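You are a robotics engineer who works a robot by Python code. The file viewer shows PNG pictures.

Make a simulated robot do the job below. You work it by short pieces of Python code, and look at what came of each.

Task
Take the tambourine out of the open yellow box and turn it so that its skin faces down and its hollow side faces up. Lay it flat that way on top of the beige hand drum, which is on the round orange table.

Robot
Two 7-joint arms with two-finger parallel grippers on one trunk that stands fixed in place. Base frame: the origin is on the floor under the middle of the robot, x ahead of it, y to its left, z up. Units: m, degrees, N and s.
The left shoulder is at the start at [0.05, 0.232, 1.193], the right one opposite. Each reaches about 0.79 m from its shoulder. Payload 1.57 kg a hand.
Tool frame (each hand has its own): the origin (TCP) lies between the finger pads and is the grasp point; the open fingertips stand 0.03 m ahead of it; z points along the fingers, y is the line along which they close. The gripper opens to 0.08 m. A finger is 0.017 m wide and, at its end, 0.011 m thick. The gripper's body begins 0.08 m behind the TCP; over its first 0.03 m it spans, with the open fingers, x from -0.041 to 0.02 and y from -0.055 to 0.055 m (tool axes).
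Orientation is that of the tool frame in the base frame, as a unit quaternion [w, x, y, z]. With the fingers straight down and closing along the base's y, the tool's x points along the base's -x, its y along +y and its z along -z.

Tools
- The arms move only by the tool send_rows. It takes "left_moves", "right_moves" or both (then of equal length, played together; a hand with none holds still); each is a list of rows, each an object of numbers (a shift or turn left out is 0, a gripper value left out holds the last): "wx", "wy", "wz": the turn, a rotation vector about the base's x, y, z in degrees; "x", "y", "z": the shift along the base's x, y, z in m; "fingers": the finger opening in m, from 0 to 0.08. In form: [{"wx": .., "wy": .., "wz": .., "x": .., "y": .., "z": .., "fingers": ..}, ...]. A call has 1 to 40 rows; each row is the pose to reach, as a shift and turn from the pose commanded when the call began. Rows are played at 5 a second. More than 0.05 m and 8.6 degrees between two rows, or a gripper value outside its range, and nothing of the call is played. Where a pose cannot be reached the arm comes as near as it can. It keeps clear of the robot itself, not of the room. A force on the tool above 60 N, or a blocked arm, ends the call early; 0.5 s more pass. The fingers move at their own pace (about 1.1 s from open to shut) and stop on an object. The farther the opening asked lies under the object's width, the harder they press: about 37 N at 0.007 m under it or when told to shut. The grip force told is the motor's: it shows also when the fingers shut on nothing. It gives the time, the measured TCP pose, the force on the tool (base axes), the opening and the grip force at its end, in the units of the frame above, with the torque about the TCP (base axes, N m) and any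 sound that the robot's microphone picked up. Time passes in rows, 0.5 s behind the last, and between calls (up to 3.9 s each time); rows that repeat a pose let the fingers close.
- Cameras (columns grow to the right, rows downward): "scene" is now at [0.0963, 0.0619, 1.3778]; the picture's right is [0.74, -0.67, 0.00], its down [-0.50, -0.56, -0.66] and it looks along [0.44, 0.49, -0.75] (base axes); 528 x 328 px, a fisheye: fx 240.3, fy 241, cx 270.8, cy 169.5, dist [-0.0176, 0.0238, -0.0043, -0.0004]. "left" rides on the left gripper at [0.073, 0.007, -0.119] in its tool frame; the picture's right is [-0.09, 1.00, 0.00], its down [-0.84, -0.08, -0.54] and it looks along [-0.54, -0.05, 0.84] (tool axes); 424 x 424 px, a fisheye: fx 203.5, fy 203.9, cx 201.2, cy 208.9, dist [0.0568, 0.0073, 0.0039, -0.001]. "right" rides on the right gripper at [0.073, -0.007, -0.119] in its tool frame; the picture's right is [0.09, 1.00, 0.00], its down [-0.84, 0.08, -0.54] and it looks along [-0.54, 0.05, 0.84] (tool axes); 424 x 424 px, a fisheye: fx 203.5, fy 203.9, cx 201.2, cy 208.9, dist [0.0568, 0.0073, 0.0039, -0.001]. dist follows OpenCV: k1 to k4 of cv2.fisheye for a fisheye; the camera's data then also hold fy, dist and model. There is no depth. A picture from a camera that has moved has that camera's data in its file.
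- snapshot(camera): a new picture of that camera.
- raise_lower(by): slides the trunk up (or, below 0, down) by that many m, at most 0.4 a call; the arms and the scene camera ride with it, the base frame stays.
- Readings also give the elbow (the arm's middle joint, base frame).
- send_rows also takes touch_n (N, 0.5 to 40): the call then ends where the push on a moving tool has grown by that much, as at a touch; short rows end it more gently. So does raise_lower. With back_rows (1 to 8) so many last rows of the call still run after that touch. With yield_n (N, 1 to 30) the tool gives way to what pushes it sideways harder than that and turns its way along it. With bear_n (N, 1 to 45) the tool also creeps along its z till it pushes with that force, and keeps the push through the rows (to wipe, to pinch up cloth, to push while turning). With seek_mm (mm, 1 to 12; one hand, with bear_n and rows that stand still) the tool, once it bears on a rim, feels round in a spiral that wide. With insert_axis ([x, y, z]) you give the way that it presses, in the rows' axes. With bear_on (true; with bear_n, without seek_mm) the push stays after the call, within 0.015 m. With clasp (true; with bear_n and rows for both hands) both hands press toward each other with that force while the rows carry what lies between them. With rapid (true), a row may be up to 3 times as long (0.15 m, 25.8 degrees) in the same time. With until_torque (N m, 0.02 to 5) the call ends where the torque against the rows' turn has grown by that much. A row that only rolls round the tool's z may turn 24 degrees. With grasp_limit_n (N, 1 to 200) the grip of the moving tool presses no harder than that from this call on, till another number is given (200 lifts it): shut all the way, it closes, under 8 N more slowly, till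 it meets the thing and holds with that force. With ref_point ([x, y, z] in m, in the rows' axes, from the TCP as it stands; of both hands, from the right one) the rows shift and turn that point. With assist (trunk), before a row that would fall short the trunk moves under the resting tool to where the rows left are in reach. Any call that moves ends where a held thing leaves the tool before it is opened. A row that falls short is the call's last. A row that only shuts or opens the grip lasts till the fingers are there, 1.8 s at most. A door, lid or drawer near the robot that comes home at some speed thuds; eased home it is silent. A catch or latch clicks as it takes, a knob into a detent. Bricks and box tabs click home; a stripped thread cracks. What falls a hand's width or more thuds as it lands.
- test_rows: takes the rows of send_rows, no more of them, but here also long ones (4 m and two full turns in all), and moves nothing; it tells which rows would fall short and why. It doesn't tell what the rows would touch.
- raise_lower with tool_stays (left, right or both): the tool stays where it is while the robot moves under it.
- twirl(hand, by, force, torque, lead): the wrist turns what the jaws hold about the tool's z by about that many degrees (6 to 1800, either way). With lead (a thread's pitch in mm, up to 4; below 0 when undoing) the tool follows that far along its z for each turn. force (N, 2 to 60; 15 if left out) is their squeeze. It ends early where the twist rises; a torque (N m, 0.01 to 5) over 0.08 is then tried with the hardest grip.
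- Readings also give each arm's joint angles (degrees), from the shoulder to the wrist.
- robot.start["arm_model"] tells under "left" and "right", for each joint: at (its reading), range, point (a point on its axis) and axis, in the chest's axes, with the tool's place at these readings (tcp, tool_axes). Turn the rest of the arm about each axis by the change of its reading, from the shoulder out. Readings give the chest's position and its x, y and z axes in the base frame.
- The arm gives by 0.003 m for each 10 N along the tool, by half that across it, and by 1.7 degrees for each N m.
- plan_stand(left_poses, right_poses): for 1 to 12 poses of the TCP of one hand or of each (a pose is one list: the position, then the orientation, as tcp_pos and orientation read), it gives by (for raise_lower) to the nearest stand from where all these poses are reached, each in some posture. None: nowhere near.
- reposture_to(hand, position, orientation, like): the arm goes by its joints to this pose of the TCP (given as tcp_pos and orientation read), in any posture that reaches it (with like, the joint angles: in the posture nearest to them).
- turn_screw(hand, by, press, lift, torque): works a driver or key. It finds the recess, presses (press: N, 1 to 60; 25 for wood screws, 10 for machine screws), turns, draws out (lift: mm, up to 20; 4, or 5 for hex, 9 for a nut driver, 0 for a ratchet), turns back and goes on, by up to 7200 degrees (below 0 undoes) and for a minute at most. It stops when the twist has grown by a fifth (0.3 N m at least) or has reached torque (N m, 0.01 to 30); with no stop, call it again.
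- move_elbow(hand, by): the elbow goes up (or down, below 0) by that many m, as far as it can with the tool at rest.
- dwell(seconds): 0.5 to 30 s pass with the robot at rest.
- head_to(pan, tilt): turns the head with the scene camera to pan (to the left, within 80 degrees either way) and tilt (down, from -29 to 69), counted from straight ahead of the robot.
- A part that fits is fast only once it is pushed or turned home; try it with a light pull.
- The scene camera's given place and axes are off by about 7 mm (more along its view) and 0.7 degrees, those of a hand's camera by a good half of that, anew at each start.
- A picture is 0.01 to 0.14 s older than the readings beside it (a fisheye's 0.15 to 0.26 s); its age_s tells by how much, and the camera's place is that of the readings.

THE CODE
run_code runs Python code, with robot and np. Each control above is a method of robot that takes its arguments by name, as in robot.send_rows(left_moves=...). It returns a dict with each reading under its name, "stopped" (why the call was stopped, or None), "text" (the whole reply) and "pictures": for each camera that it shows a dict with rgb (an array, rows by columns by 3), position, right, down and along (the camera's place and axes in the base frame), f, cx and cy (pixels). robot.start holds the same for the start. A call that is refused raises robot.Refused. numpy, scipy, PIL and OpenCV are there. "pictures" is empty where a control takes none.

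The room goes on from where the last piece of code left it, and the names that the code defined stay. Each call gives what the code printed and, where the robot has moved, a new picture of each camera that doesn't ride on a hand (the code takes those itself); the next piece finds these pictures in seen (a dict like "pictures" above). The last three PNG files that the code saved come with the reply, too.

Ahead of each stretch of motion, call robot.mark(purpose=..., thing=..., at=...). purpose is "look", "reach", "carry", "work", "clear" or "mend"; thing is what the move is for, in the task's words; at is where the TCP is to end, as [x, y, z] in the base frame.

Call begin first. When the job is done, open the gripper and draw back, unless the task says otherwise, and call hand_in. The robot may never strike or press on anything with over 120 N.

Request:
begin()

```text
The code runs in /workdir/runs/start0.
time_s: 0.0
left_tcp_pos: [0.3391, 0.3983, 1.1796]
left_orientation: [0.001, 0.0, 1.0, 0.0]
left_ft_force: [0.3, -0.2, -0.5]
left_wrist_torque: [-0.05, 0.0, 0.0]
left_finger_gap: 0.08
left_grip_force: 0.0
left_joint angles: [0.6, 121.7, 15.1, 104.4, 124.6, -95.4, 20.2]
left_elbow: [0.069, 0.4789, 1.3523]
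right_tcp_pos: [0.3413, 0.0595, 1.1425]
right_orientation: [-0.001, 0.0, 1.0, 0.001]
right_ft_force: [0.2, -0.6, 0.4]
right_wrist_torque: [0.03, -0.02, -0.02]
right_finger_gap: 0.0799
right_grip_force: 0.1
right_joint angles: [108.9, 1.1, -79.2, 88.4, -71.1, 101.0, -89.1]
right_elbow: [0.3294, -0.2165, 1.2904]
trunk travel left (down, up): [-0.361, 0.081]
chest position: [-0.0004, 0.0001, 1.1926]
chest axes: [[1.0, 0.0, 0.0], [0.0, 1.0, 0.0], [0.0, 0.0, 1.0]]
head pan, tilt: [47.7, 48.6]
at 0 s; pictures: scene
```

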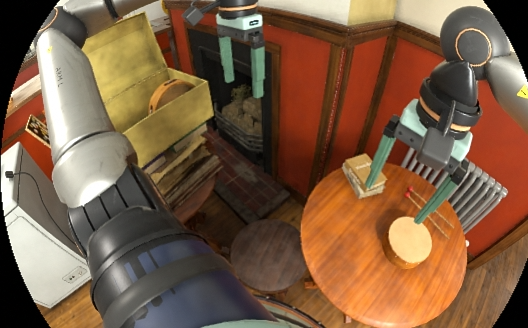

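```python
import numpy as np, cv2, json
from PIL import Image
print({k:(v if k not in('pictures',) else list(v)) for k,v in robot.start.items() if k!='text'})
pics={}
for c in ['scene','left','right']:
    r=robot.snapshot(camera=c)
    p=r['pictures'][c]; pics[c]=p
    print(c,{k:v for k,v in p.items() if k!='rgb'})
    im=Image.fromarray(p['rgb']); im.resize((im.width*3 if c=='scene' else im.width*2,im.height*3 if c=='scene' else im.height*2),Image.LANCZOS).save(f'{c}0.png')
```

```text
{'stopped': None, 'time_s': 0.0, 'left_tcp_pos': [0.3391, 0.3983, 1.1796], 'left_orientation': [0.001, 0.0, 1.0, 0.0], 'left_ft_force': [0.3, -0.2, -0.5], 'left_wrist_torque': [-0.05, 0.0, 0.0], 'left_finger_gap': 0.08, 'left_grip_force': 0.0, 'left_joint angles': [0.6, 121.7, 15.1, 104.4, 124.6, -95.4, 20.2], 'left_elbow': [0.069, 0.4789, 1.3523], 'right_tcp_pos': [0.3413, 0.0595, 1.1425], 'right_orientation': [-0.001, 0.0, 1.0, 0.001], 'right_ft_force': [0.2, -0.6, 0.4], 'right_wrist_torque': [0.03, -0.02, -0.02], 'right_finger_gap': 0.0799, 'right_grip_force': 0.1, 'right_joint angles': [108.9, 1.1, -79.2, 88.4, -71.1, 101.0, -89.1], 'right_elbow': [0.3294, -0.2165, 1.2904], 'trunk travel left (down, up)': [-0.361, 0.081], 'chest position': [-0.0004, 0.0001, 1.1926], 'chest axes': [[1.0, 0.0, 0.0], [0.0, 1.0, 0.0], [0.0, 0.0, 1.0]], 'head pan, tilt': [47.7, 48.6], 'pictures': ['scene', 'right', 'left'], 'arm_model': {'left': {'at': [0.6, 121.66, 15.09, 104.37, 124.64, -95.38, 20.21], 'range': [[-66.0, 170.0], [-23.0, 147.0], [-147.0, 147.0], [2.0, 144.0], [-164.0, 164.0], [-115.0, 115.0], [-172.0, 172.0]], 'point': [[0.05, 0.1677, 0.0], [0.05, 0.2321, 0.0], [0.0495, 0.3073, 0.0464], [0.0677, 0.48, 0.1592], [0.1575, 0.4645, 0.1791], [0.3386, 0.3979, 0.1973], [0.3386, 0.3979, 0.1423]],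 'axis': [[0.0, -1.0, 0.0], [0.9999, 0.0, 0.0104], [0.0055, -0.8511, -0.5249], [0.2689, 0.5068, -0.819], [-0.9344, 0.3437, -0.0941], [-0.3452, -0.9385, 0.0], [-0.0002, 0.0, 1.0]], 'slides': [False, False, False, False, False, False, False], 'tcp': [0.3387, 0.3979, -0.0127], 'tool_axes': [[-1.0, -0.0003, -0.0002], [-0.0003, 1.0, 0.0], [0.0002, 0.0, -1.0]]}, 'right': {'at': [108.9, 1.13, -79.21, 88.44, -71.05, 101.0, -89.1], 'range': [[-66.0, 170.0], [-23.0, 147.0], [-147.0, 147.0], [2.0, 144.0], [-164.0, 164.0], [-115.0, 115.0], [-172.0, 172.0]], 'point': [[0.05, -0.1677, 0.0], [0.05, -0.2321, 0.0], [0.1336, -0.2338, 0.0286], [0.3277, -0.2182, 0.099], [0.3451, -0.1297, 0.1229], [0.3419, 0.0605, 0.1602], [0.3419, 0.0606, 0.1052]], 'axis': [[0.0, -1.0, 0.0], [0.3239, 0.0, -0.9461], [0.9459, -0.0197, 0.3238], [-0.3217, -0.1871, 0.9282], [-0.0166, 0.9812, 0.1921], [-0.9999, -0.0169, 0.0], [0.0, 0.0013, -1.0]], 'slides': [False, False, False, False, False, False, False], 'tcp': [0.3419, 0.0607, -0.0498], 'tool_axes': [[-1.0, -0.0012, 0.0], [-0.0012, 1.0, 0.0013], [0.0, 0.0013, -1.0]]}}}
scene {'position': array([0.0963, 0.0619, 1.3778]), 'right': array([ 0.7402, -0.6724,  0.    ]), 'down': array([-0.5047, -0.5556, -0.6607]), 'along': array([ 0.4443,  0.4891, -0.7506]), 'f': 240.3, 'cx': 270.8, 'cy': 169.5, 'fy': 241.0, 'dist': array([-0.0176,  0.0238, -0.0043, -0.0004]), 'model': 'fisheye', 'age_s': 0.237}
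left {'position': array([0.2654, 0.4053, 1.2992]), 'right': array([0.0915, 0.9958, 0.    ]), 'down': array([ 0.8368, -0.0769,  0.5421]), 'along': array([ 0.5398, -0.0496, -0.8403]), 'f': 203.5, 'cx': 201.2, 'cy': 208.9, 'fy': 203.9, 'dist': array([ 0.0568,  0.0073,  0.0039, -0.001 ]), 'model': 'fisheye', 'age_s': 0.169}
right {'position': array([0.268 , 0.0537, 1.2635]), 'right': array([-0.0934,  0.9956,  0.001 ]), 'down': array([0.8366, 0.078 , 0.5422]), 'along': array([ 0.5398,  0.0514, -0.8402]), 'f': 203.5, 'cx': 201.2, 'cy': 208.9, 'fy': 203.9, 'dist': array([ 0.0568,  0.0073,  0.0039, -0.001 ]), 'model': 'fisheye', 'age_s': 0.184}
at 0 s; pictures: scene0.png, left0.png, right0.png
```

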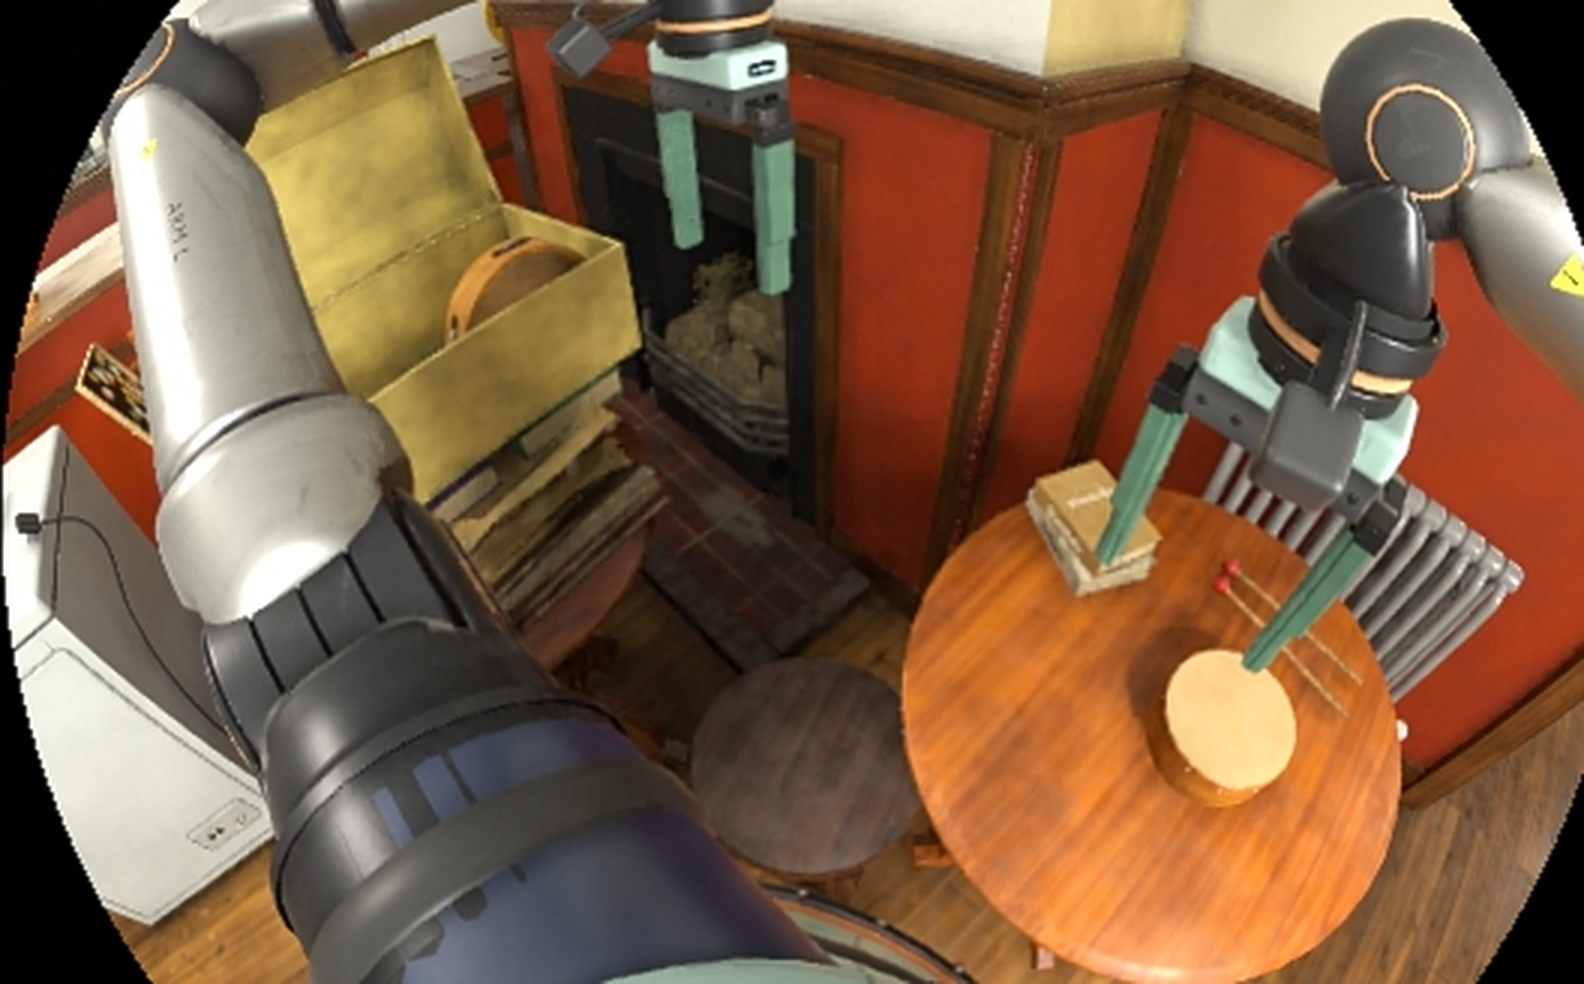

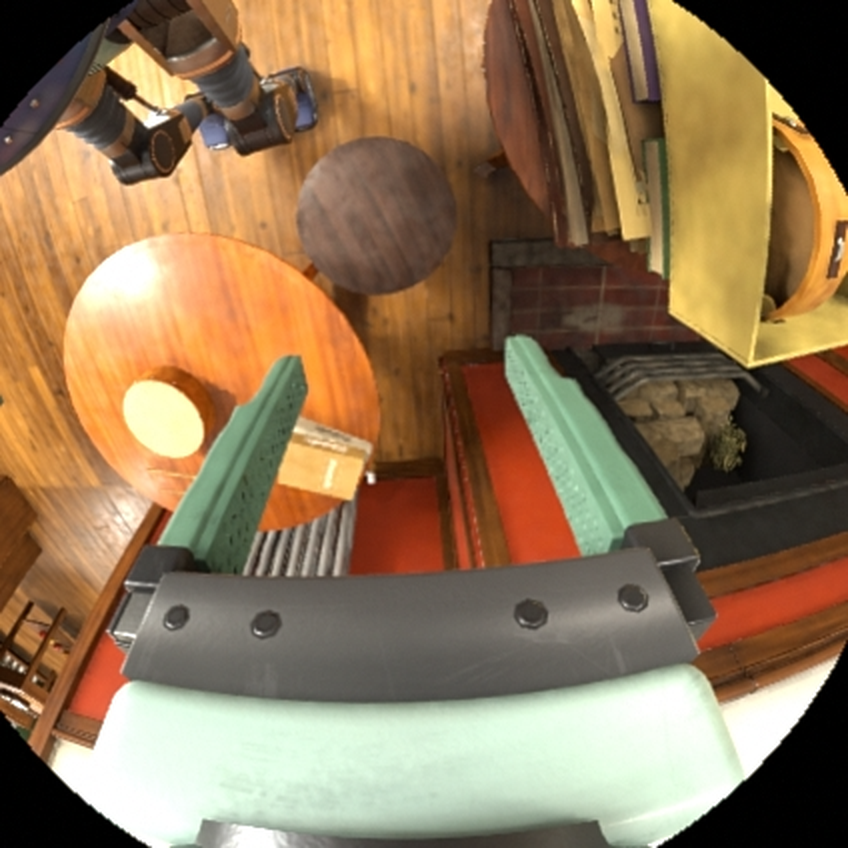

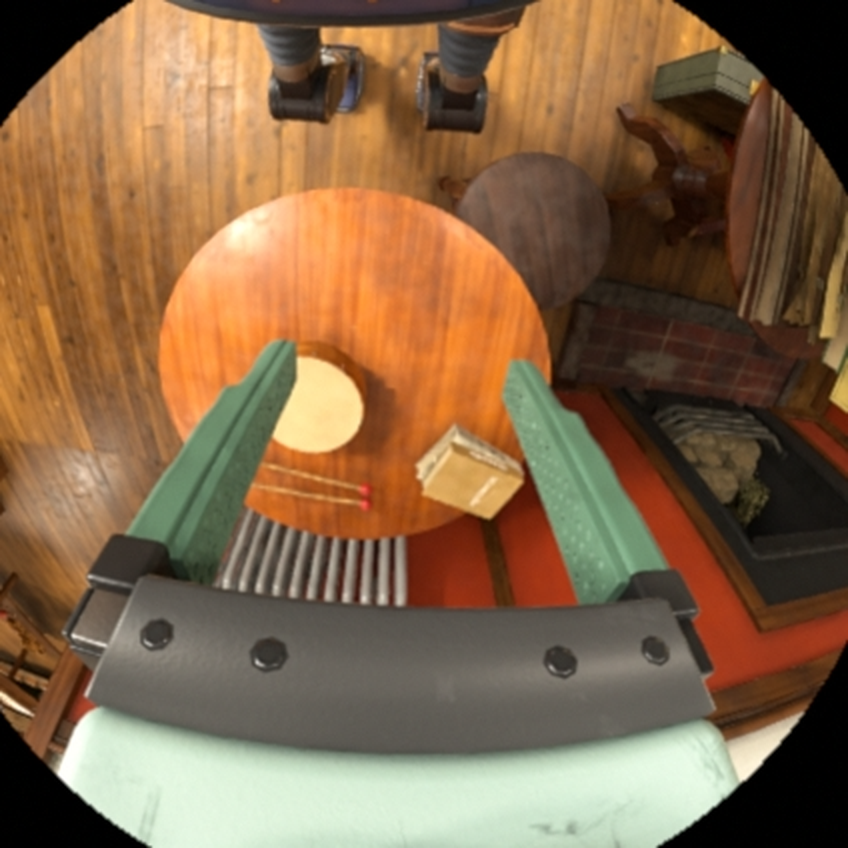

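```python
from scipy.spatial.transform import Rotation as Rot
from scipy.optimize import least_squares
def ray(p,u,v):
    x=(u-p['cx'])/p['f']; y=(v-p['cy'])/p['fy']
    rd=np.hypot(x,y); k=p['dist']; th=rd
    for _ in range(30):
        f=th*(1+k[0]*th**2+k[1]*th**4+k[2]*th**6+k[3]*th**8)-rd
        d=1+3*k[0]*th**2+5*k[1]*th**4+7*k[2]*th**6+9*k[3]*th**8
        th-=f/d
    s=np.sin(th)/max(rd,1e-9)
    d=np.array(p['right'])*x*s+np.array(p['down'])*y*s+np.array(p['along'])*np.cos(th)
    return np.array(p['position']),d/np.linalg.norm(d)
def proj(p,X):
    X=np.atleast_2d(X)-p['position']
    x=X@p['right'];y=X@p['down'];z=X@p['along']
    r=np.hypot(x,y);th=np.arctan2(r,z);k=p['dist']
    td=th*(1+k[0]*th**2+k[1]*th**4+k[2]*th**6+k[3]*th**8)
    return np.c_[p['cx']+p['f']*td*x/np.maximum(r,1e-9),p['cy']+p['fy']*td*y/np.maximum(r,1e-9)]
def tri(obs):
    A=np.zeros((3,3));b=np.zeros(3);rs=[]
    for p,u,v in obs:
        o,d=ray(p,u,v);M=np.eye(3)-np.outer(d,d);A+=M;b+=M@o;rs.append((o,d))
    X=np.linalg.solve(A,b)
    return X,[round(float(np.linalg.norm(np.cross(X-o,d))),4) for o,d in rs]
def atz(p,u,v,z):
    o,d=ray(p,u,v);return o+d*(z-o[2])/d[2]
def crop(p,x0,y0,x1,y1,s,name,pts=None,grid=10):
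    im=np.array(Image.fromarray(p['rgb'][y0:y1,x0:x1]).resize(((x1-x0)*s,(y1-y0)*s),Image.BICUBIC)).copy()
    if grid:
        for x in range((x0//grid+1)*grid,x1,grid):
            X=int((x-x0+.5)*s);cv2.line(im,(X,0),(X,8),(0,255,255),1);cv2.putText(im,str(x),(X-12,20),0,.4,(0,255,255),1)
        for y in range((y0//grid+1)*grid,y1,grid):
            Y=int((y-y0+.5)*s);cv2.line(im,(0,Y),(8,Y),(0,255,255),1);cv2.putText(im,str(y),(10,Y+4),0,.4,(0,255,255),1)
    if pts is not None:
        for P,col in pts:
            for u,v in P:
                cv2.circle(im,(int((u-x0+.5)*s),int((v-y0+.5)*s)),1,col,-1)
    Image.fromarray(im).save(name)
crop(pics['scene'],70,0,240,180,6,'a.png')
crop(pics['left'],310,0,424,200,6,'b.png')
S,L,Rr=pics['scene'],pics['left'],pics['right']
print('box corner top',tri([(S,622/3,243/3),(L,750/2,365/2)]))
print('box corner bottom',tri([(S,642/3,345/3),(L,669/2,313/2)]))
print('drum',tri([(S,1230/3,720/3),(L,163/2,418/2),(Rr,315/2,404/2)]))
```

```text
box corner top (array([0.41259033, 0.71395049, 1.02303906]), [0.0022, 0.0022])
box corner bottom (array([0.41055997, 0.70417038, 0.88990188]), [0.0021, 0.0021])
drum (array([ 0.57425827, -0.03940855,  0.76802745]), [0.0047, 0.0045, 0.0037])
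at 0 s; pictures: a.png, b.png
```

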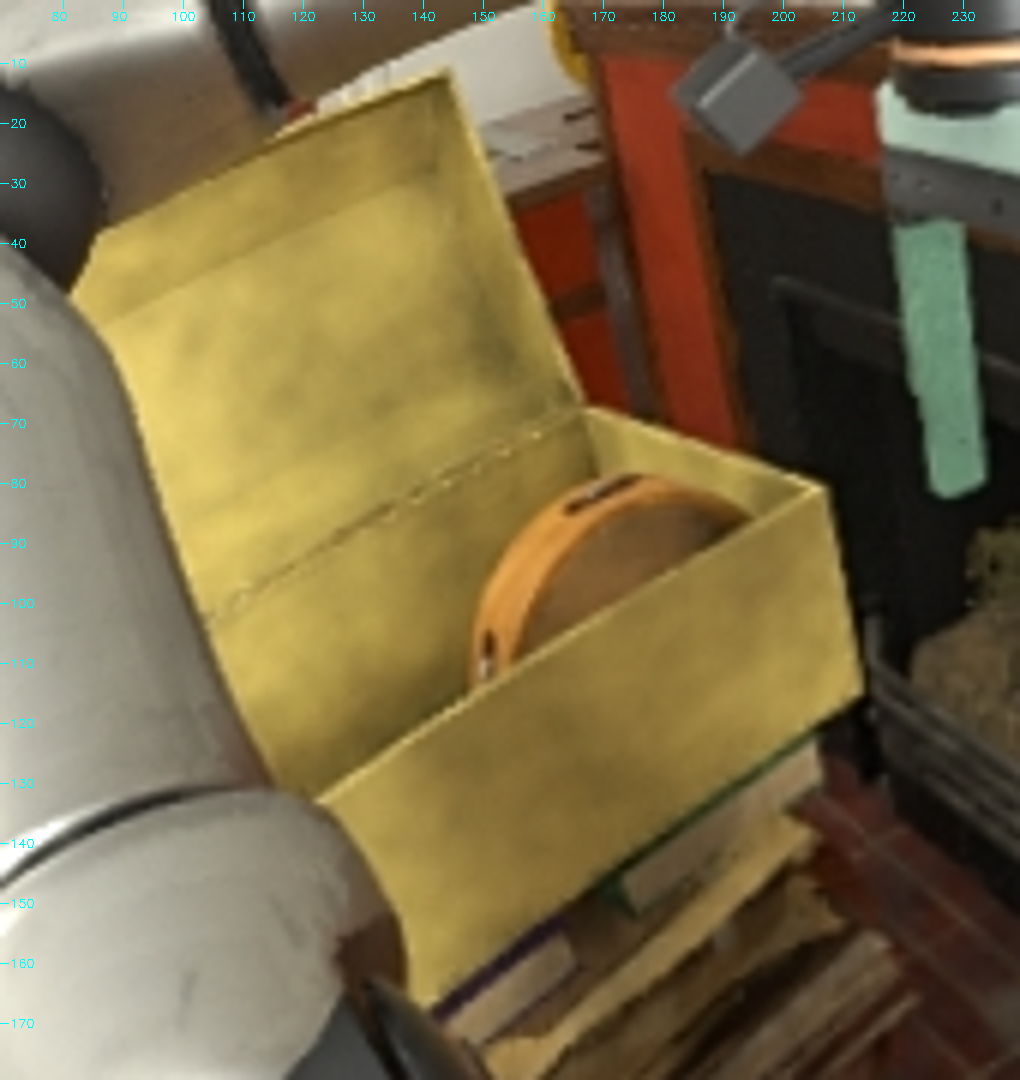

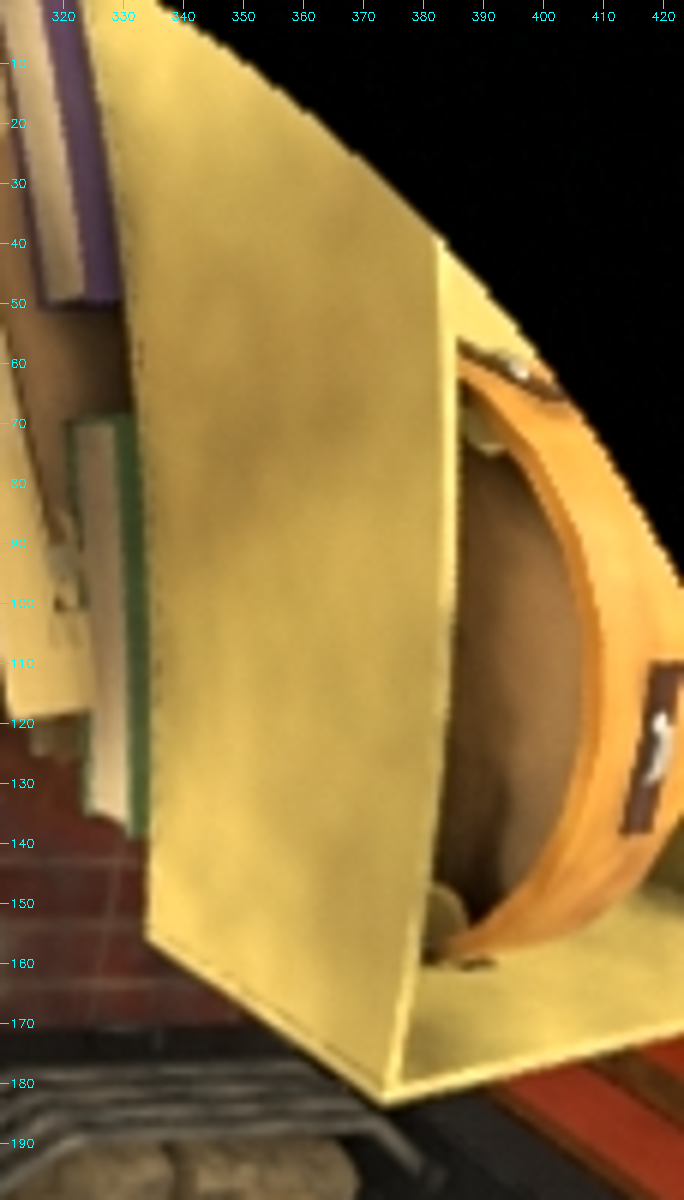

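```python
np.set_printoptions(precision=4,suppress=True)
print('corner top',tri([(S,207,80.5),(L,374,182.5)]))
print('corner bot',tri([(S,213.3,114.5),(L,334,155.5)]))
print('jingle top',tri([(S,169.5,81.8),(L,419.3,124)]))
print('slot end a',tri([(S,164,84.5),(L,421,110)]))
print('slot end b',tri([(S,175,79.5),(L,415.5,138)]))
print('jingle left',tri([(S,150.5,110),(L,395.5,61)]))
for nm,p,u,v in [('back corner',S,166.5,67.5),('back edge',S,105,102),('front edge',S,122.5,133),('fe',L,383,40),('fe',L,384,100),('side',L,423,170.5)]:
    print(nm,atz(p,u,v,1.022))
print(robot.start['text'])
```

```text
corner top (array([0.4071, 0.7023, 1.0314]), [0.0031, 0.0031])
corner bot (array([0.4041, 0.695 , 0.9002]), [0.0025, 0.0025])
jingle top (array([0.2937, 0.7399, 1.0621]), [0.0008, 0.0008])
slot end a (array([0.2721, 0.7318, 1.0652]), [0.0007, 0.0007])
slot end b (array([0.3166, 0.7472, 1.0573]), [0.0022, 0.0022])
jingle left (array([0.2038, 0.7139, 1.0153]), [0.0004, 0.0004])
back corner [0.362  0.9689 1.022 ]
back edge [0.086 0.923 1.022]
front edge [0.0967 0.6631 1.022 ]
fe [0.1794 0.6764 1.022 ]
fe [0.2692 0.6904 1.022 ]
side [0.3915 0.8547 1.022 ]
time_s: 0.0
left_tcp_pos: [0.3391, 0.3983, 1.1796]
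left_orientation: [0.001, 0.0, 1.0, 0.0]
left_ft_force: [0.3, -0.2, -0.5]
left_wrist_torque: [-0.05, 0.0, 0.0]
left_finger_gap: 0.08
left_grip_force: 0.0
left_joint angles: [0.6, 121.7, 15.1, 104.4, 124.6, -95.4, 20.2]
left_elbow: [0.069, 0.4789, 1.3523]
right_tcp_pos: [0.3413, 0.0595, 1.1425]
right_orientation: [-0.001, 0.0, 1.0, 0.001]
right_ft_force: [0.2, -0.6, 0.4]
right_wrist_torque: [0.03, -0.02, -0.02]
right_finger_gap: 0.0799
right_grip_force: 0.1
right_joint angles: [108.9, 1.1, -79.2, 88.4, -71.1, 101.0, -89.1]
right_elbow: [0.3294, -0.2165, 1.2904]
trunk travel left (down, up): [-0.361, 0.081]
chest position: [-0.0004, 0.0001, 1.1926]
chest axes: [[1.0, 0.0, 0.0], [0.0, 1.0, 0.0], [0.0, 0.0, 1.0]]
head pan, tilt: [47.7, 48.6]
at 0 s; pictures: none, as the robot has not moved
```

```python
crop(S,140,70,215,125,14,'a.png',grid=5)
crop(L,370,50,424,170,10,'b.png',grid=5)
crop(S,370,205,445,275,12,'c.png',grid=5)
```

```text
at 0 s; pictures: a.png, b.png, c.png
```

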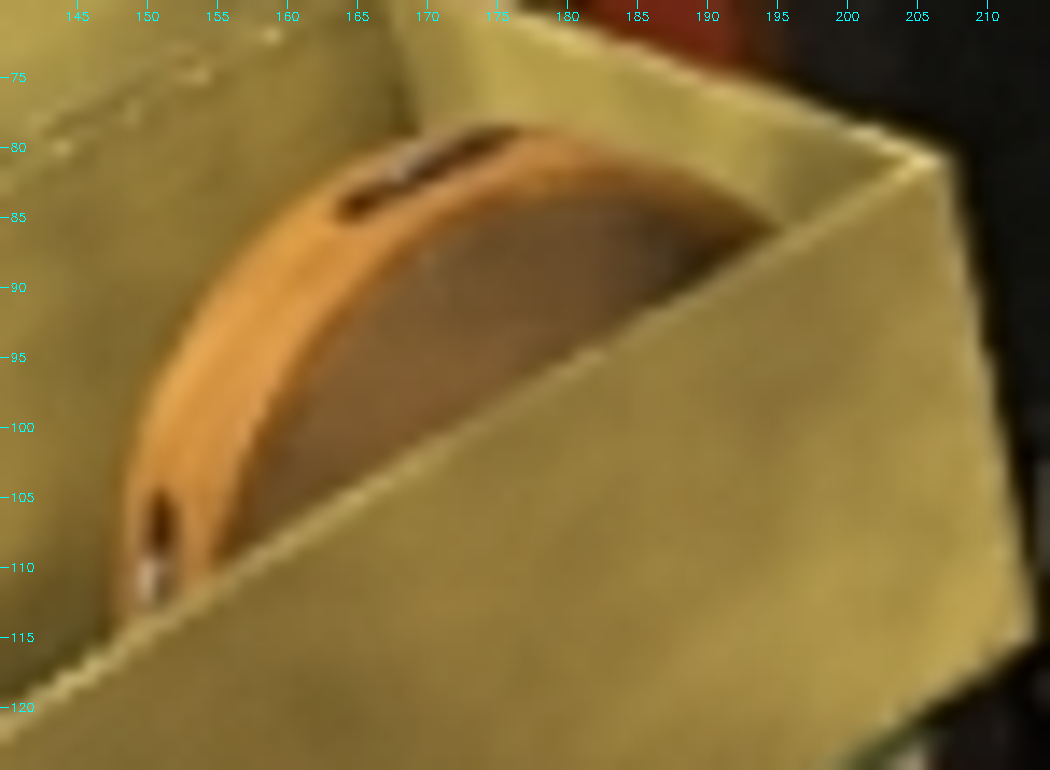

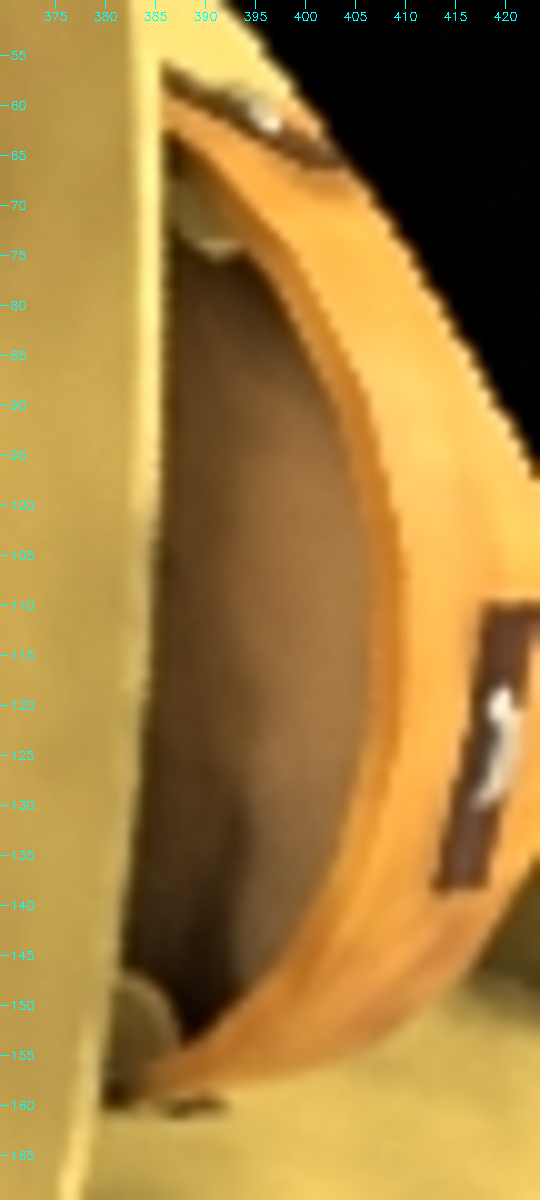

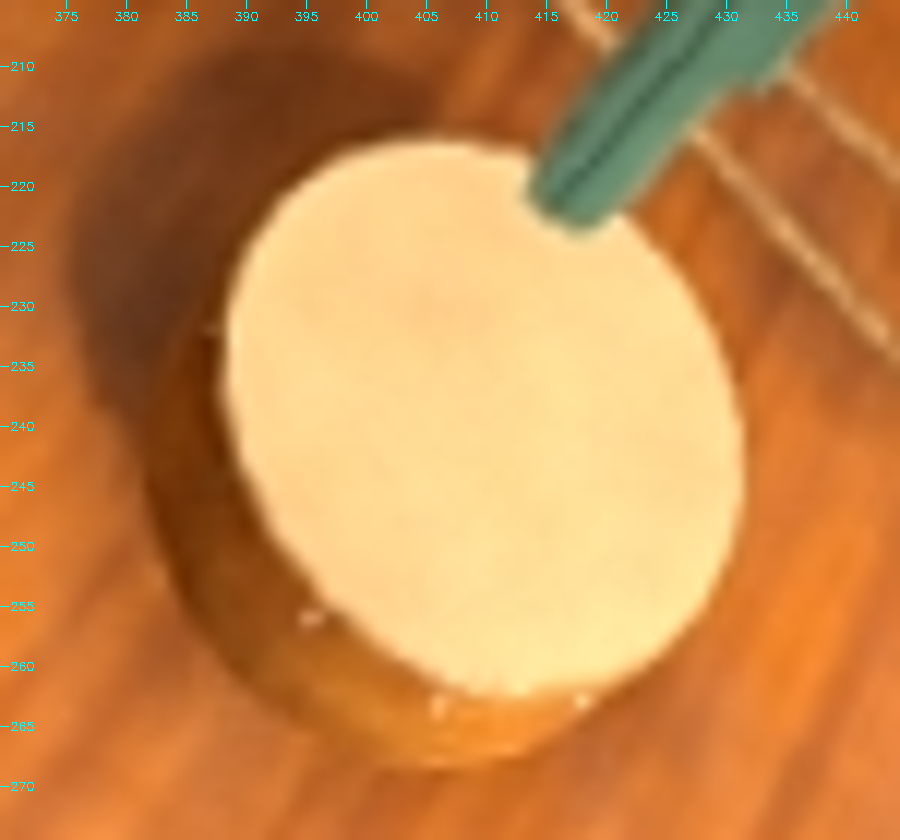

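```python
def cp(pts,x0,y0,s): return np.array([[x0+u/s-.5,y0+v/s-.5] for u,v in pts])
def frame(yaw,pitch):
    a=np.array([-np.sin(yaw)*np.cos(pitch),np.cos(yaw)*np.cos(pitch),np.sin(pitch)])
    e1=np.array([np.cos(yaw),np.sin(yaw),0]); e2=np.cross(e1,a)
    return a,e1,e2
def circ(c,e1,e2,r,n=720):
    t=np.linspace(0,2*np.pi,n);return c+r*(np.outer(np.sin(t),e1)+np.outer(np.cos(t),e2))
def cdist(p,C,pts):
    q=proj(p,C);A=q[:-1];B=q[1:];out=[]
    for x in pts:
        d=B-A;t=np.clip(((x-A)*d).sum(1)/np.maximum((d*d).sum(1),1e-12),0,1);r=A+d*t[:,None]-x
        n=np.linalg.norm(r,axis=1);i=n.argmin();out.append(n[i]*np.sign(d[i,0]*r[i,1]-d[i,1]*r[i,0]))
    return np.array(out)
E=[(L,'fi',cp([(175,140),(243,247),(300,335),(345,440),(368,560),(372,670),(360,780),(335,880),(280,965),(215,1025)],370,50,10)),
   (L,'fo',cp([(195,135),(290,245),(365,400),(402,540),(402,700),(385,790),(360,880),(305,985)],370,50,10)),
   (L,'bo',cp([(535,865),(490,935),(440,995)],370,50,10)),
   (S,'fi',cp([(235,545),(258,460),(305,370),(370,280),(450,220),(530,195),(620,192),(700,210)],140,70,14)),
   (S,'fo',cp([(212,550),(240,450),(285,355),(350,265),(440,200),(690,175),(770,215)],140,70,14)),
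   (S,'bo',cp([(118,520),(135,420),(180,325),(250,235),(330,170),(410,135)],140,70,14))]
def rings(x):
    c=x[:3];a,e1,e2=frame(x[3],x[4]);R,t,w=x[5:8]
    return {'fi':circ(c,e1,e2,R-t),'fo':circ(c,e1,e2,R),'bo':circ(c+a*w,e1,e2,R),'bi':circ(c+a*w,e1,e2,R-t)}
def res(x):
    r=rings(x);return np.concatenate([cdist(p,r[k],pts) for p,k,pts in E])
f=least_squares(res,[0.28,0.715,0.98,0.25,0,0.088,0.007,0.04],x_scale=[.01,.01,.01,.1,.1,.01,.01,.01])
print(f.x,np.degrees(f.x[3:5]),np.std(f.fun)); T0=f.x
r=rings(f.x)
crop(S,140,70,215,125,14,'a.png',pts=[(proj(S,r[k][::4]),(0,0,255)) for k in ['fi','fo','bo']],grid=5)
crop(L,370,50,424,170,10,'b.png',pts=[(proj(L,r[k][::4]),(0,0,255)) for k in ['fi','fo','bo']],grid=5)
# drum
def drum_edge(p,seed,tol=38):
    im=p['rgb'].astype(float);c=im[seed[1],seed[0]]
    m=(np.abs(im[...,2]-c[2])<tol+12)&(np.abs(im[...,1]-c[1])<tol+10)&(im[...,0]>im[...,1]+5)
    n,lab=cv2.connectedComponents(m.astype(np.uint8),connectivity=4);m=(lab==lab[seed[1],seed[0]]).astype(np.uint8)
    m=cv2.resize(m*255,None,fx=4,fy=4,interpolation=cv2.INTER_LINEAR)>127
    cs,_=cv2.findContours(m.astype(np.uint8),cv2.RETR_EXTERNAL,cv2.CHAIN_APPROX_NONE)
    return (max(cs,key=len)[::10,0]+.5)/4-.5
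DE=[(S,drum_edge(S,(410,240))),(L,drum_edge(L,(81,209))),(Rr,drum_edge(Rr,(160,202)))]
ex,ey,ez=np.eye(3)
g=least_squares(lambda x:np.concatenate([cdist(p,circ(x[:3],ex,ey,x[3],240),q) for p,q in DE]),[.574,-.04,.768,.08],loss='cauchy',x_scale=.01)
print('drum',g.x,np.median(np.abs(g.fun)))
```

```text
[0.2864 0.7067 0.9807 0.2291 0.08   0.0913 0.0061 0.0398] [13.1288  4.5831] 0.521960969769958
drum [ 0.5869 -0.0379  0.7665  0.0787] 205.16502750749314
at 0 s; pictures: a.png, b.png
```

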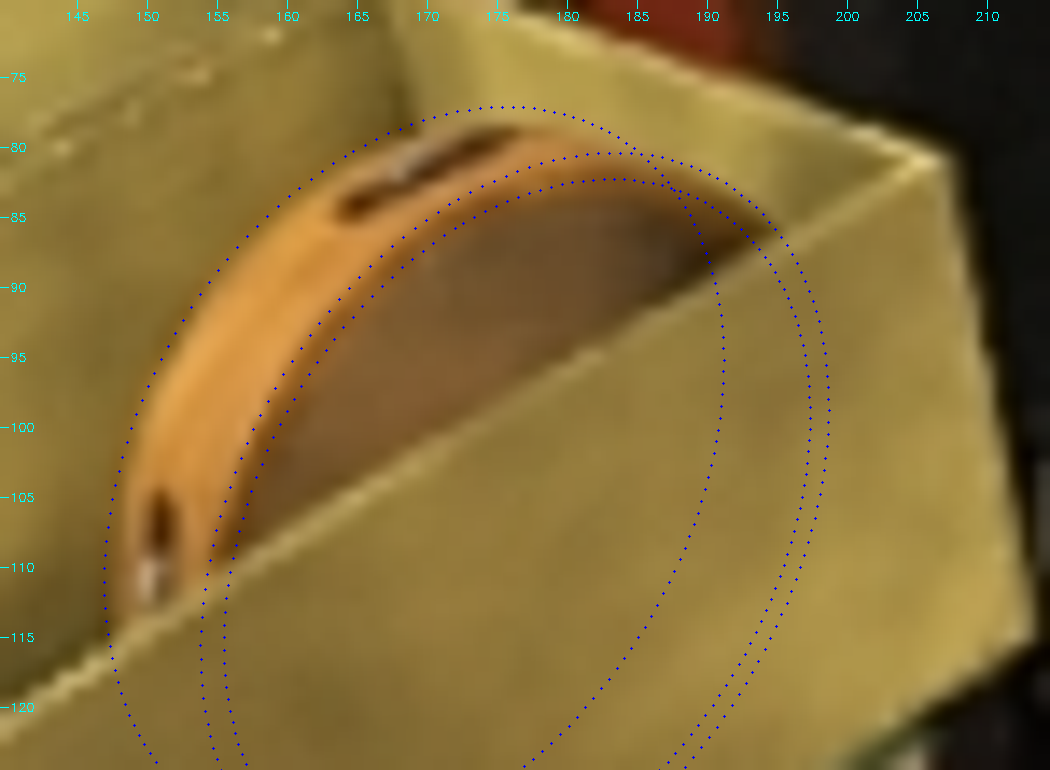

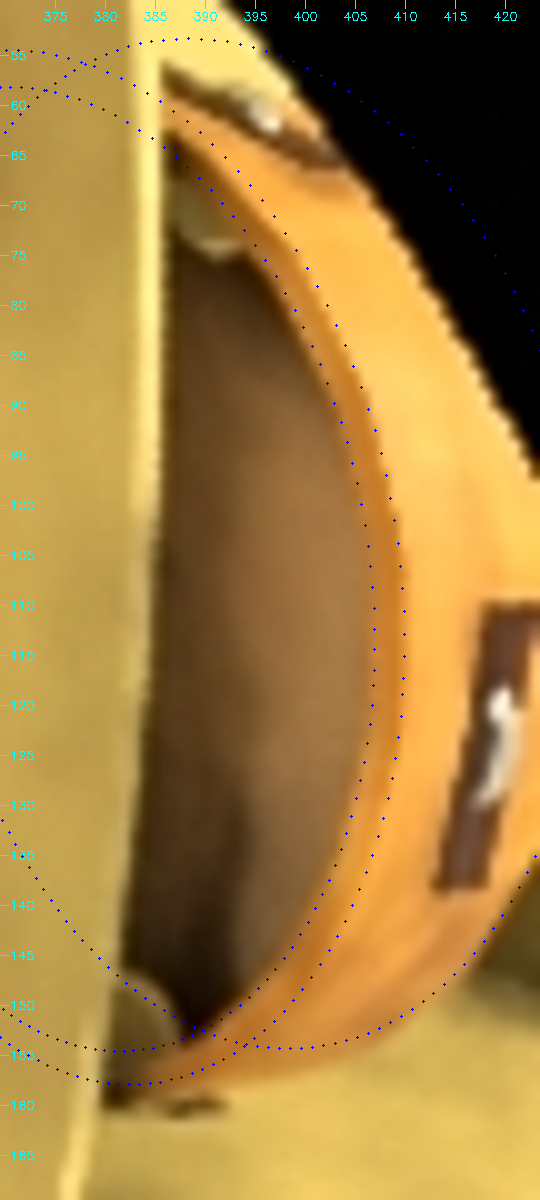

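```python
from scipy.spatial.transform import Slerp
def q2R(q): return Rot.from_quat([q[1],q[2],q[3],q[0]])
def R2q(R): q=R.as_quat(); return [float(q[3]),float(q[0]),float(q[1]),float(q[2])]
cmd={h:(np.array(robot.start[h+'_tcp_pos']),q2R(robot.start[h+'_orientation'])) for h in('left','right')}
def rows(h,poses):
    p0,R0=cmd[h];out=[]
    for P in poses:
        d=P[0]-p0;w=(P[1]*R0.inv()).as_rotvec(degrees=True)
        r=dict(x=float(d[0]),y=float(d[1]),z=float(d[2]),wx=float(w[0]),wy=float(w[1]),wz=float(w[2]))
        if len(P)>2 and P[2] is not None: r['fingers']=float(P[2])
        out.append(r)
    return out
def ease(n): t=np.arange(1,n+1)/n; return t*t*(3-2*t)
def line(A,B,n,g0=None,g1=None,e=True):
    sl=Slerp([0,1],Rot.concatenate([A[1],B[1]]))
    return [(A[0]+(B[0]-A[0])*s,sl(min(s,1)),None if g1 is None else g0+(g1-g0)*s) for s in (ease(n) if e else np.arange(1,n+1)/n)]
def grasp(T,phi,back=0,dr=0):
    a,e1,e2=frame(T[3],T[4]);ph=np.radians(phi);y=np.cos(ph)*e2+np.sin(ph)*e1
    return (T[:3]+y*(T[5]-T[6]/2+dr)-a*back,Rot.from_matrix(np.c_[np.cross(y,a),y,a]))
T=T0.copy();T[4]=0;T[1]-=0.0;T[3]=np.radians(14)
G=grasp(T,-20);PRE=grasp(T,-20,0.105,0.004);print(G[0],PRE[0],R2q(G[1]))
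UP=(G[0]+[0,0,0.16],G[1])
def down(yaw): return Rot.from_euler('z',yaw,degrees=True)*q2R([0,0,1,0])
for yaw in(0,30,60):
    Rd=down(yaw);PL=(np.array([0.575,-0.039,0.81])+Rd.apply([0,0.087,0]),Rd)
    MID=(np.array([0.42,0.40,1.08]),Slerp([0,1],Rot.concatenate([G[1],Rd]))(0.7))
    RA=(np.array([0.34,-0.25,1.14]),cmd['right'][1])
    t=robot.test_rows(left_moves=rows('left',[PRE,G,UP,MID,(PL[0]+[0,0,.06],Rd),PL]),right_moves=rows('right',[cmd['right']]*3+[RA]*3))
    print(yaw,t['text'])
```

```text
[0.2571 0.6994 1.0636] [0.2812 0.5972 1.0674] [0.03700710955926799, -0.2067380150365181, 0.6762095778224089, 0.7061377159181262]
0 left hand would fall short: row 5, 6 (row 5: joint 1, 2 at its end (1 is at the shoulder); short by 0.25 m and 16.0 degrees; the last pose is in reach with the trunk moved by -0.05 m; with assist the robot looks for a place from which the rows are in reach)
30 left hand would fall short: row 5, 6 (row 5: joint 1, 2 at its end (1 is at the shoulder); short by 0.243 m and 15.0 degrees; another posture of the arm reaches the last pose; with assist the robot looks for a place from which the rows are in reach)
60 left hand would fall short: row 5, 6 (row 5: joint 1, 2 at its end (1 is at the shoulder); short by 0.263 m and 17.0 degrees; another posture of the arm reaches the last pose; with assist the robot looks for a place from which the rows are in reach)
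at 0 s; pictures: scene
```

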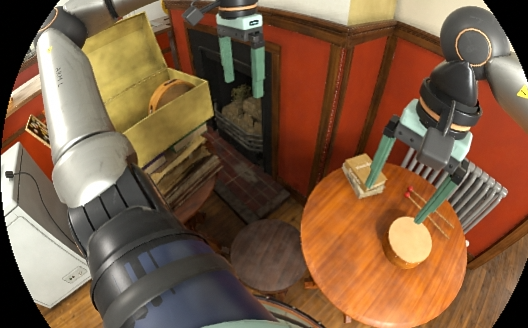

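```python
AM=robot.start['arm_model'];CH=np.array(robot.start['chest position'])
def fk(h,q,ch=None):
    ch=CH if ch is None else ch
    m=AM[h];R=np.eye(3);t=np.zeros(3);P=[]
    for i in range(7):
        p=np.array(m['point'][i]);ax=np.array(m['axis'][i]);ax/=np.linalg.norm(ax)
        P.append(R@p+t+ch)
        Ri=Rot.from_rotvec(ax*np.radians(q[i]-m['at'][i])).as_matrix()
        t=R@(p-Ri@p)+t;R=R@Ri
    return R@np.array(m['tcp'])+t+ch,Rot.from_matrix(R@np.array(m['tool_axes']).T),np.array(P)
def ik(h,pose,q0,ez=None,ch=None):
    rg=np.array(AM[h]['range'])
    def r(q):
        p,R,P=fk(h,q,ch)
        return np.r_[(p-pose[0])*100,(R*pose[1].inv()).as_rotvec()*30,(q-q0)*0.0005,0 if ez is None else (P[3][2]-ez)*10]
    f=least_squares(r,np.clip(q0,rg[:,0]+.1,rg[:,1]-.1),bounds=(rg[:,0],rg[:,1]))
    return f.x,np.linalg.norm(f.fun[:6]),fk(h,f.x,ch)[2][3]
np.set_printoptions(precision=3,suppress=True,linewidth=160)
q0=np.array(AM['left']['at'])
for ez_ in(1.3,1.25,1.2,1.15,1.1,1.05,1.0,.95):
    print('pre',ez_,*ik('left',PRE,np.array([10,70,15,100,120,-60,20.]),ez_))
for yaw in (0,30,60):
  Rd=down(yaw);PL=(np.array([0.575,-0.039,0.81])+Rd.apply([0,0.087,0]),Rd)
  for ez_ in(1.2,1.1,1.0):
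    print('place',yaw,ez_,*ik('left',PL,np.array([60,20,50,60,70,-70,60.]),ez_))
```

```text
pre 1.3 [ -45.074  126.253   -1.08   114.195   52.094 -115.      85.813] 0.0010805534781247869 [0.187 0.47  1.301]
pre 1.25 [ -45.179  126.186   -1.     114.108   52.019 -115.      85.778] 0.04742255945561035 [0.187 0.47  1.301]
pre 1.2 [ -45.285  126.118   -0.918  114.02    51.944 -115.      85.742] 0.09387936162524804 [0.187 0.47  1.3  ]
pre 1.15 [ -45.39   126.05    -0.836  113.932   51.868 -115.      85.705] 0.14044911536844093 [0.187 0.47  1.3  ]
pre 1.1 [ -45.496  125.981   -0.753  113.844   51.792 -115.      85.667] 0.18713290250355558 [0.187 0.471 1.299]
pre 1.05 [ -45.602  125.912   -0.67   113.756   51.715 -115.      85.629] 0.23393111678047165 [0.187 0.471 1.299]
pre 1.0 [ -45.708  125.842   -0.586  113.667   51.637 -115.      85.591] 0.28084754381448246 [0.187 0.471 1.299]
pre 0.95 [ -45.815  125.772   -0.501  113.578   51.559 -115.      85.551] 0.327884588097866 [0.187 0.471 1.298]
place 0 1.2 [ 70.799 -18.323  -6.291   2.      0.039 -73.558  19.32 ] 0.23983829037746357 [0.319 0.138 1.12 ]
place 0 1.1 [ 67.298 -17.437 -13.664   8.927   6.206 -77.072  19.833] 0.17408694360349086 [0.315 0.139 1.103]
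place 0 1.0 [ 61.696 -17.14   -9.135  19.593   0.101 -82.182  19.338] 0.424468131032122 [0.306 0.142 1.077]
place 30 1.2 [  90.857   -9.228 -147.      46.778  137.18   -52.949   68.912] 0.03193299467714536 [0.339 0.174 1.18 ]
place 30 1.1 [ 71.94    1.89  -93.919  46.57   79.627 -74.465  76.717] 0.00012924302613326067 [0.33  0.222 1.1  ]
place 30 1.0 [ 46.516 -16.358 -15.201  46.714   0.181 -95.359  52.2  ] 0.020385645093993633 [0.267 0.144 1.013]
place 60 1.2 [  93.837  -12.076 -147.      54.702  135.501  -49.334  107.071] 0.007197889148369564 [0.336 0.16  1.195]
place 60 1.1 [ 72.091   1.405 -96.126  54.668  78.757 -74.518 115.758] 0.0001204733529859204 [0.329 0.22  1.1  ]
place 60 1.0 [ 44.386 -11.857 -33.481  54.671  15.418 -97.901  94.374] 0.0001199191035342582 [0.262 0.161 1.   ]
at 0 s; pictures: none, as the robot has not moved
```

```python
rng=np.random.default_rng(0)
def allik(h,pose,n=40,ch=None):
    rg=np.array(AM[h]['range']);out=[]
    for i in range(n):
        q,e,el=ik(h,pose,rng.uniform(rg[:,0],rg[:,1])*0.8,None,ch)
        if e<0.01: out.append((q,el))
    out.sort(key=lambda s:s[1][2]);return out
for nm,P in(('pre',PRE),('G',G),('UP',UP)):
    print(nm)
    for q,el in allik('left',P,24): print(np.round(q),el)
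```

```text
pre
[ 16.  -1.  35. 114.  94.  68. 160.] [0.149 0.237 0.915]
[ 27. -13.  47. 114. -96. -52. -19.] [0.193 0.178 0.941]
[   1.   31.   14.  114.  -63. -104.  -10.] [0.074 0.39  0.944]
[  -2.   44.    7.  114.  -52. -115.   -2.] [0.063 0.439 0.982]
[  42.  -23.   64.  114. -111.  -35.  -13.] [0.241 0.134 0.991]
[ 91. -23. 116. 114. -54.  26. -93.] [0.328 0.134 1.186]
[ 91. -23. 116. 114. -54.  26. -93.] [0.328 0.134 1.186]
[ 92. -22. 118. 114. 122. -28.  90.] [0.329 0.138 1.195]
[104. -14. 132. 114. 105. -41. 100.] [0.333 0.175 1.251]
[107. -12. 134. 114. -78.  44. -79.] [0.332 0.185 1.262]
[ -45.  126.   -1.  114.   52. -115.   86.] [0.187 0.47  1.301]
[ -45.  126.   -1.  114.   52. -115.   86.] [0.187 0.47  1.301]
[118.   1. 147. 114. -90.  61. -76.] [0.318 0.25  1.314]
G
[ 15.  14.  44. 103. -72. -64. -18.] [0.135 0.317 0.923]
[ 11.  18.  40. 103. -68. -69. -16.] [0.116 0.337 0.925]
[  6.  23.  36. 103. 116.  76. 167.] [0.094 0.36  0.931]
[ 25.   5.  54. 103. -80. -50. -22.] [0.186 0.272 0.934]
[ 44.  -5.  71. 103.  84.  28. 157.] [0.259 0.225 0.985]
[ 50.  -7.  78. 103.  76.  21. 160.] [0.279 0.217 1.008]
[ 59.  -8.  86. 103.  57.  13. 172.] [0.304 0.211 1.044]
[  61.   -8.   87.  103. -127.  -12.   -5.] [0.307 0.21  1.049]
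[  67.   -8.   94.  103.   13.    8. -150.] [0.321 0.211 1.078]
[ 71.  -8.  97. 103. 164.  -8.  57.] [0.327 0.212 1.094]
[ 71.  -8.  97. 103. 164.  -8.  57.] [0.327 0.212 1.094]
[ -31.   75.   18.  103.  -11. -112.   32.] [0.029 0.518 1.123]
[ -66.   85.   42.  103.    2. -113.   45.] [0.047 0.527 1.175]
[ 89.  -3. 114. 103. -79.  23. -74.] [0.344 0.237 1.179]
[  92.   93. -117.  103.    5. -113.   47.] [0.051 0.527 1.183]
[  87.   93. -113.  103.    5. -113.   47.] [0.051 0.527 1.185]
[  61.   93.  -88.  103.    7. -113.   49.] [0.054 0.527 1.191]
[  30.   94.  -58.  103.    9. -113.   51.] [0.058 0.527 1.199]
[  29.   94.  -57.  103.    9. -113.   51.] [0.058 0.527 1.199]
[103.   6. 128. 103. -94.  41. -72.] [0.336 0.279 1.247]
[-52. 147. -30. 103.  63. -76.  97.] [0.251 0.401 1.327]
[-49. 142. -28. 103.  59. -81.  94.] [0.231 0.421 1.328]
UP
[ 28.  33.  35. 109. -59. -80. -41.] [0.178 0.401 0.987]
[ 41.  18.  43. 109. -69. -63. -50.] [0.242 0.338 0.995]
[ 21.  41.  32. 109. -52. -88. -35.] [0.144 0.434 0.998]
[ 44.  16.  45. 109. -71. -59. -52.] [0.253 0.326 1.   ]
[ 45.  14.  46. 109. -72. -57. -52.] [0.259 0.32  1.004]
[ 46.  13.  47. 109. -73. -56. -53.] [0.264 0.314 1.007]
[ 11.  53.  29. 109. -42. -99. -26.] [0.1   0.473 1.029]
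[ 56.   6.  55. 109. -78. -44. -57.] [0.296 0.279 1.037]
[ 57.   5.  56. 109. 101.  43. 123.] [0.3   0.275 1.042]
[   6.   58.   29.  109.  -37. -103.  -21.] [0.083 0.487 1.048]
[   3.   61.   29.  109.  -34. -104.  -19.] [0.075 0.493 1.058]
[ 62.   2.  60. 109.  98.  36. 121.] [0.314 0.259 1.063]
[ 65.   0.  62. 109. -84. -33. -60.] [0.319 0.252 1.075]
[ 65.   0.  63. 109.  96.  33. 120.] [0.321 0.251 1.078]
[  -8.   69.   32.  109.  -25. -109.   -9.] [0.053 0.511 1.095]
[ -17.   73.   37.  109.  -19. -111.   -4.] [0.043 0.518 1.118]
[ 76.  -5.  72. 109.  88.  20. 119.] [0.338 0.228 1.129]
[  72.   99.  -68.  109.    3. -114.   17.] [0.024 0.526 1.209]
[ 96.  -8.  89. 109. 164.  -3.  30.] [0.342 0.212 1.224]
[ -6. 137. -31. 109.  48. -93.  61.] [0.088 0.441 1.398]
[-12. 144. -34. 109.  55. -85.  66.] [0.115 0.412 1.417]
[-14. 147. -35. 109.  57. -83.  68.] [0.125 0.402 1.422]
at 0 s; pictures: none, as the robot has not moved
```

```python
for seed in ([8,16,25,114,-74,-88,-16],[14,4,33,114,-84,-73,-19],[3,27,17,114,-65,-100,-12]):
    q1,e,el=ik('left',PRE,np.array(seed,float));print(np.round(q1),e,el)
    for s in np.linspace(0,1,11):
        p,R,P=fk('left',q0+(q1-q0)*s);print('  ',round(s,1),'tcp',p,'z',R.apply([0,0,1]),'wrist',P[5],'elbow',P[3])
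```

```text
[  7.  15.  23. 114. -74. -87. -16.] 1.0176696154093422e-06 [0.103 0.318 0.915]
   0.0 tcp [0.338 0.398 1.18 ] z [ 0.  0. -1.] wrist [0.338 0.398 1.39 ] elbow [0.067 0.48  1.352]
   0.1 tcp [0.365 0.454 1.155] z [ 0.146  0.138 -0.979] wrist [0.335 0.425 1.361] elbow [0.066 0.505 1.304]
   0.2 tcp [0.39  0.504 1.136] z [ 0.279  0.277 -0.919] wrist [0.332 0.446 1.329] elbow [0.067 0.521 1.252]
   0.3 tcp [0.41  0.549 1.12 ] z [ 0.381  0.416 -0.826] wrist [0.33  0.461 1.294] elbow [0.068 0.527 1.198]
   0.4 tcp [0.42  0.586 1.109] z [ 0.438  0.555 -0.708] wrist [0.328 0.47  1.258] elbow [0.071 0.523 1.144]
   0.5 tcp [0.42  0.616 1.1  ] z [ 0.439  0.688 -0.578] wrist [0.328 0.472 1.221] elbow [0.075 0.509 1.092]
   0.6 tcp [0.408 0.637 1.091] z [ 0.382  0.809 -0.447] wrist [0.328 0.467 1.185] elbow [0.08  0.485 1.044]
   0.7 tcp [0.385 0.647 1.083] z [ 0.271  0.907 -0.323] wrist [0.328 0.457 1.151] elbow [0.086 0.453 1.   ]
   0.8 tcp [0.354 0.644 1.075] z [ 0.117  0.971 -0.21 ] wrist [0.329 0.441 1.119] elbow [0.091 0.414 0.964]
   0.9 tcp [0.318 0.628 1.069] z [-0.061  0.993 -0.105] wrist [0.331 0.419 1.091] elbow [0.097 0.368 0.935]
   1.0 tcp [0.281 0.597 1.067] z [-0.242  0.97  -0.   ] wrist [0.332 0.393 1.067] elbow [0.103 0.318 0.915]
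[ 14.   3.  32. 114. -83. -73. -19.] 9.805463680648141e-07 [0.136 0.256 0.911]
   0.0 tcp [0.338 0.398 1.18 ] z [ 0.  0. -1.] wrist [0.338 0.398 1.39 ] elbow [0.067 0.48  1.352]
   0.1 tcp [0.374 0.453 1.16 ] z [ 0.201  0.121 -0.972] wrist [0.331 0.427 1.364] elbow [0.065 0.507 1.298]
   0.2 tcp [0.406 0.502 1.147] z [ 0.383  0.246 -0.89 ] wrist [0.326 0.451 1.334] elbow [0.066 0.523 1.24 ]
   0.3 tcp [0.431 0.547 1.14 ] z [ 0.519  0.38  -0.766] wrist [0.322 0.468 1.301] elbow [0.069 0.526 1.18 ]
   0.4 tcp [0.442 0.588 1.135] z [ 0.586  0.523 -0.619] wrist [0.319 0.478 1.265] elbow [0.076 0.517 1.121]
   0.5 tcp [0.439 0.622 1.129] z [ 0.574  0.67  -0.471] wrist [0.318 0.481 1.228] elbow [0.084 0.496 1.065]
   0.6 tcp [0.421 0.646 1.12 ] z [ 0.486  0.805 -0.34 ] wrist [0.319 0.477 1.191] elbow [0.094 0.464 1.015]
   0.7 tcp [0.391 0.658 1.106] z [ 0.334  0.913 -0.236] wrist [0.321 0.466 1.156] elbow [0.106 0.422 0.973]
   0.8 tcp [0.354 0.654 1.09 ] z [ 0.143  0.978 -0.154] wrist [0.324 0.448 1.123] elbow [0.117 0.372 0.941]
   0.9 tcp [0.316 0.633 1.076] z [-0.059  0.995 -0.081] wrist [0.328 0.424 1.093] elbow [0.128 0.316 0.92 ]
   1.0 tcp [0.281 0.597 1.067] z [-0.242  0.97   0.   ] wrist [0.332 0.393 1.067] elbow [0.136 0.256 0.911]
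[   2.   27.   16.  114.  -66. -100.  -12.] 8.57780820947459e-07 [0.08  0.372 0.934]
   0.0 tcp [0.338 0.398 1.18 ] z [ 0.  0. -1.] wrist [0.338 0.398 1.39 ] elbow [0.067 0.48  1.352]
   0.1 tcp [0.358 0.455 1.153] z [ 0.102  0.153 -0.983] wrist [0.337 0.423 1.359] elbow [0.067 0.503 1.309]
   0.2 tcp [0.377 0.506 1.13 ] z [ 0.193  0.303 -0.933] wrist [0.336 0.442 1.326] elbow [0.068 0.518 1.263]
   0.3 tcp [0.39  0.55  1.112] z [ 0.263  0.449 -0.854] wrist [0.335 0.456 1.291] elbow [0.068 0.526 1.215]
   0.4 tcp [0.398 0.587 1.097] z [ 0.302  0.587 -0.751] wrist [0.334 0.463 1.255] elbow [0.07  0.526 1.167]
   0.5 tcp [0.397 0.615 1.086] z [ 0.303  0.714 -0.631] wrist [0.334 0.465 1.218] elbow [0.071 0.517 1.119]
   0.6 tcp [0.388 0.634 1.078] z [ 0.262  0.824 -0.502] wrist [0.333 0.46  1.183] elbow [0.072 0.501 1.074]
   0.7 tcp [0.371 0.642 1.072] z [ 0.18   0.911 -0.37 ] wrist [0.333 0.451 1.149] elbow [0.074 0.478 1.031]
   0.8 tcp [0.346 0.639 1.068] z [ 0.062  0.968 -0.241] wrist [0.333 0.436 1.119] elbow [0.076 0.448 0.993]
   0.9 tcp [0.315 0.624 1.066] z [-0.083  0.99  -0.118] wrist [0.332 0.416 1.091] elbow [0.078 0.413 0.961]
   1.0 tcp [0.281 0.597 1.067] z [-0.242  0.97  -0.   ] wrist [0.332 0.393 1.067] elbow [0.08  0.372 0.934]
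at 0 s; pictures: none, as the robot has not moved
```

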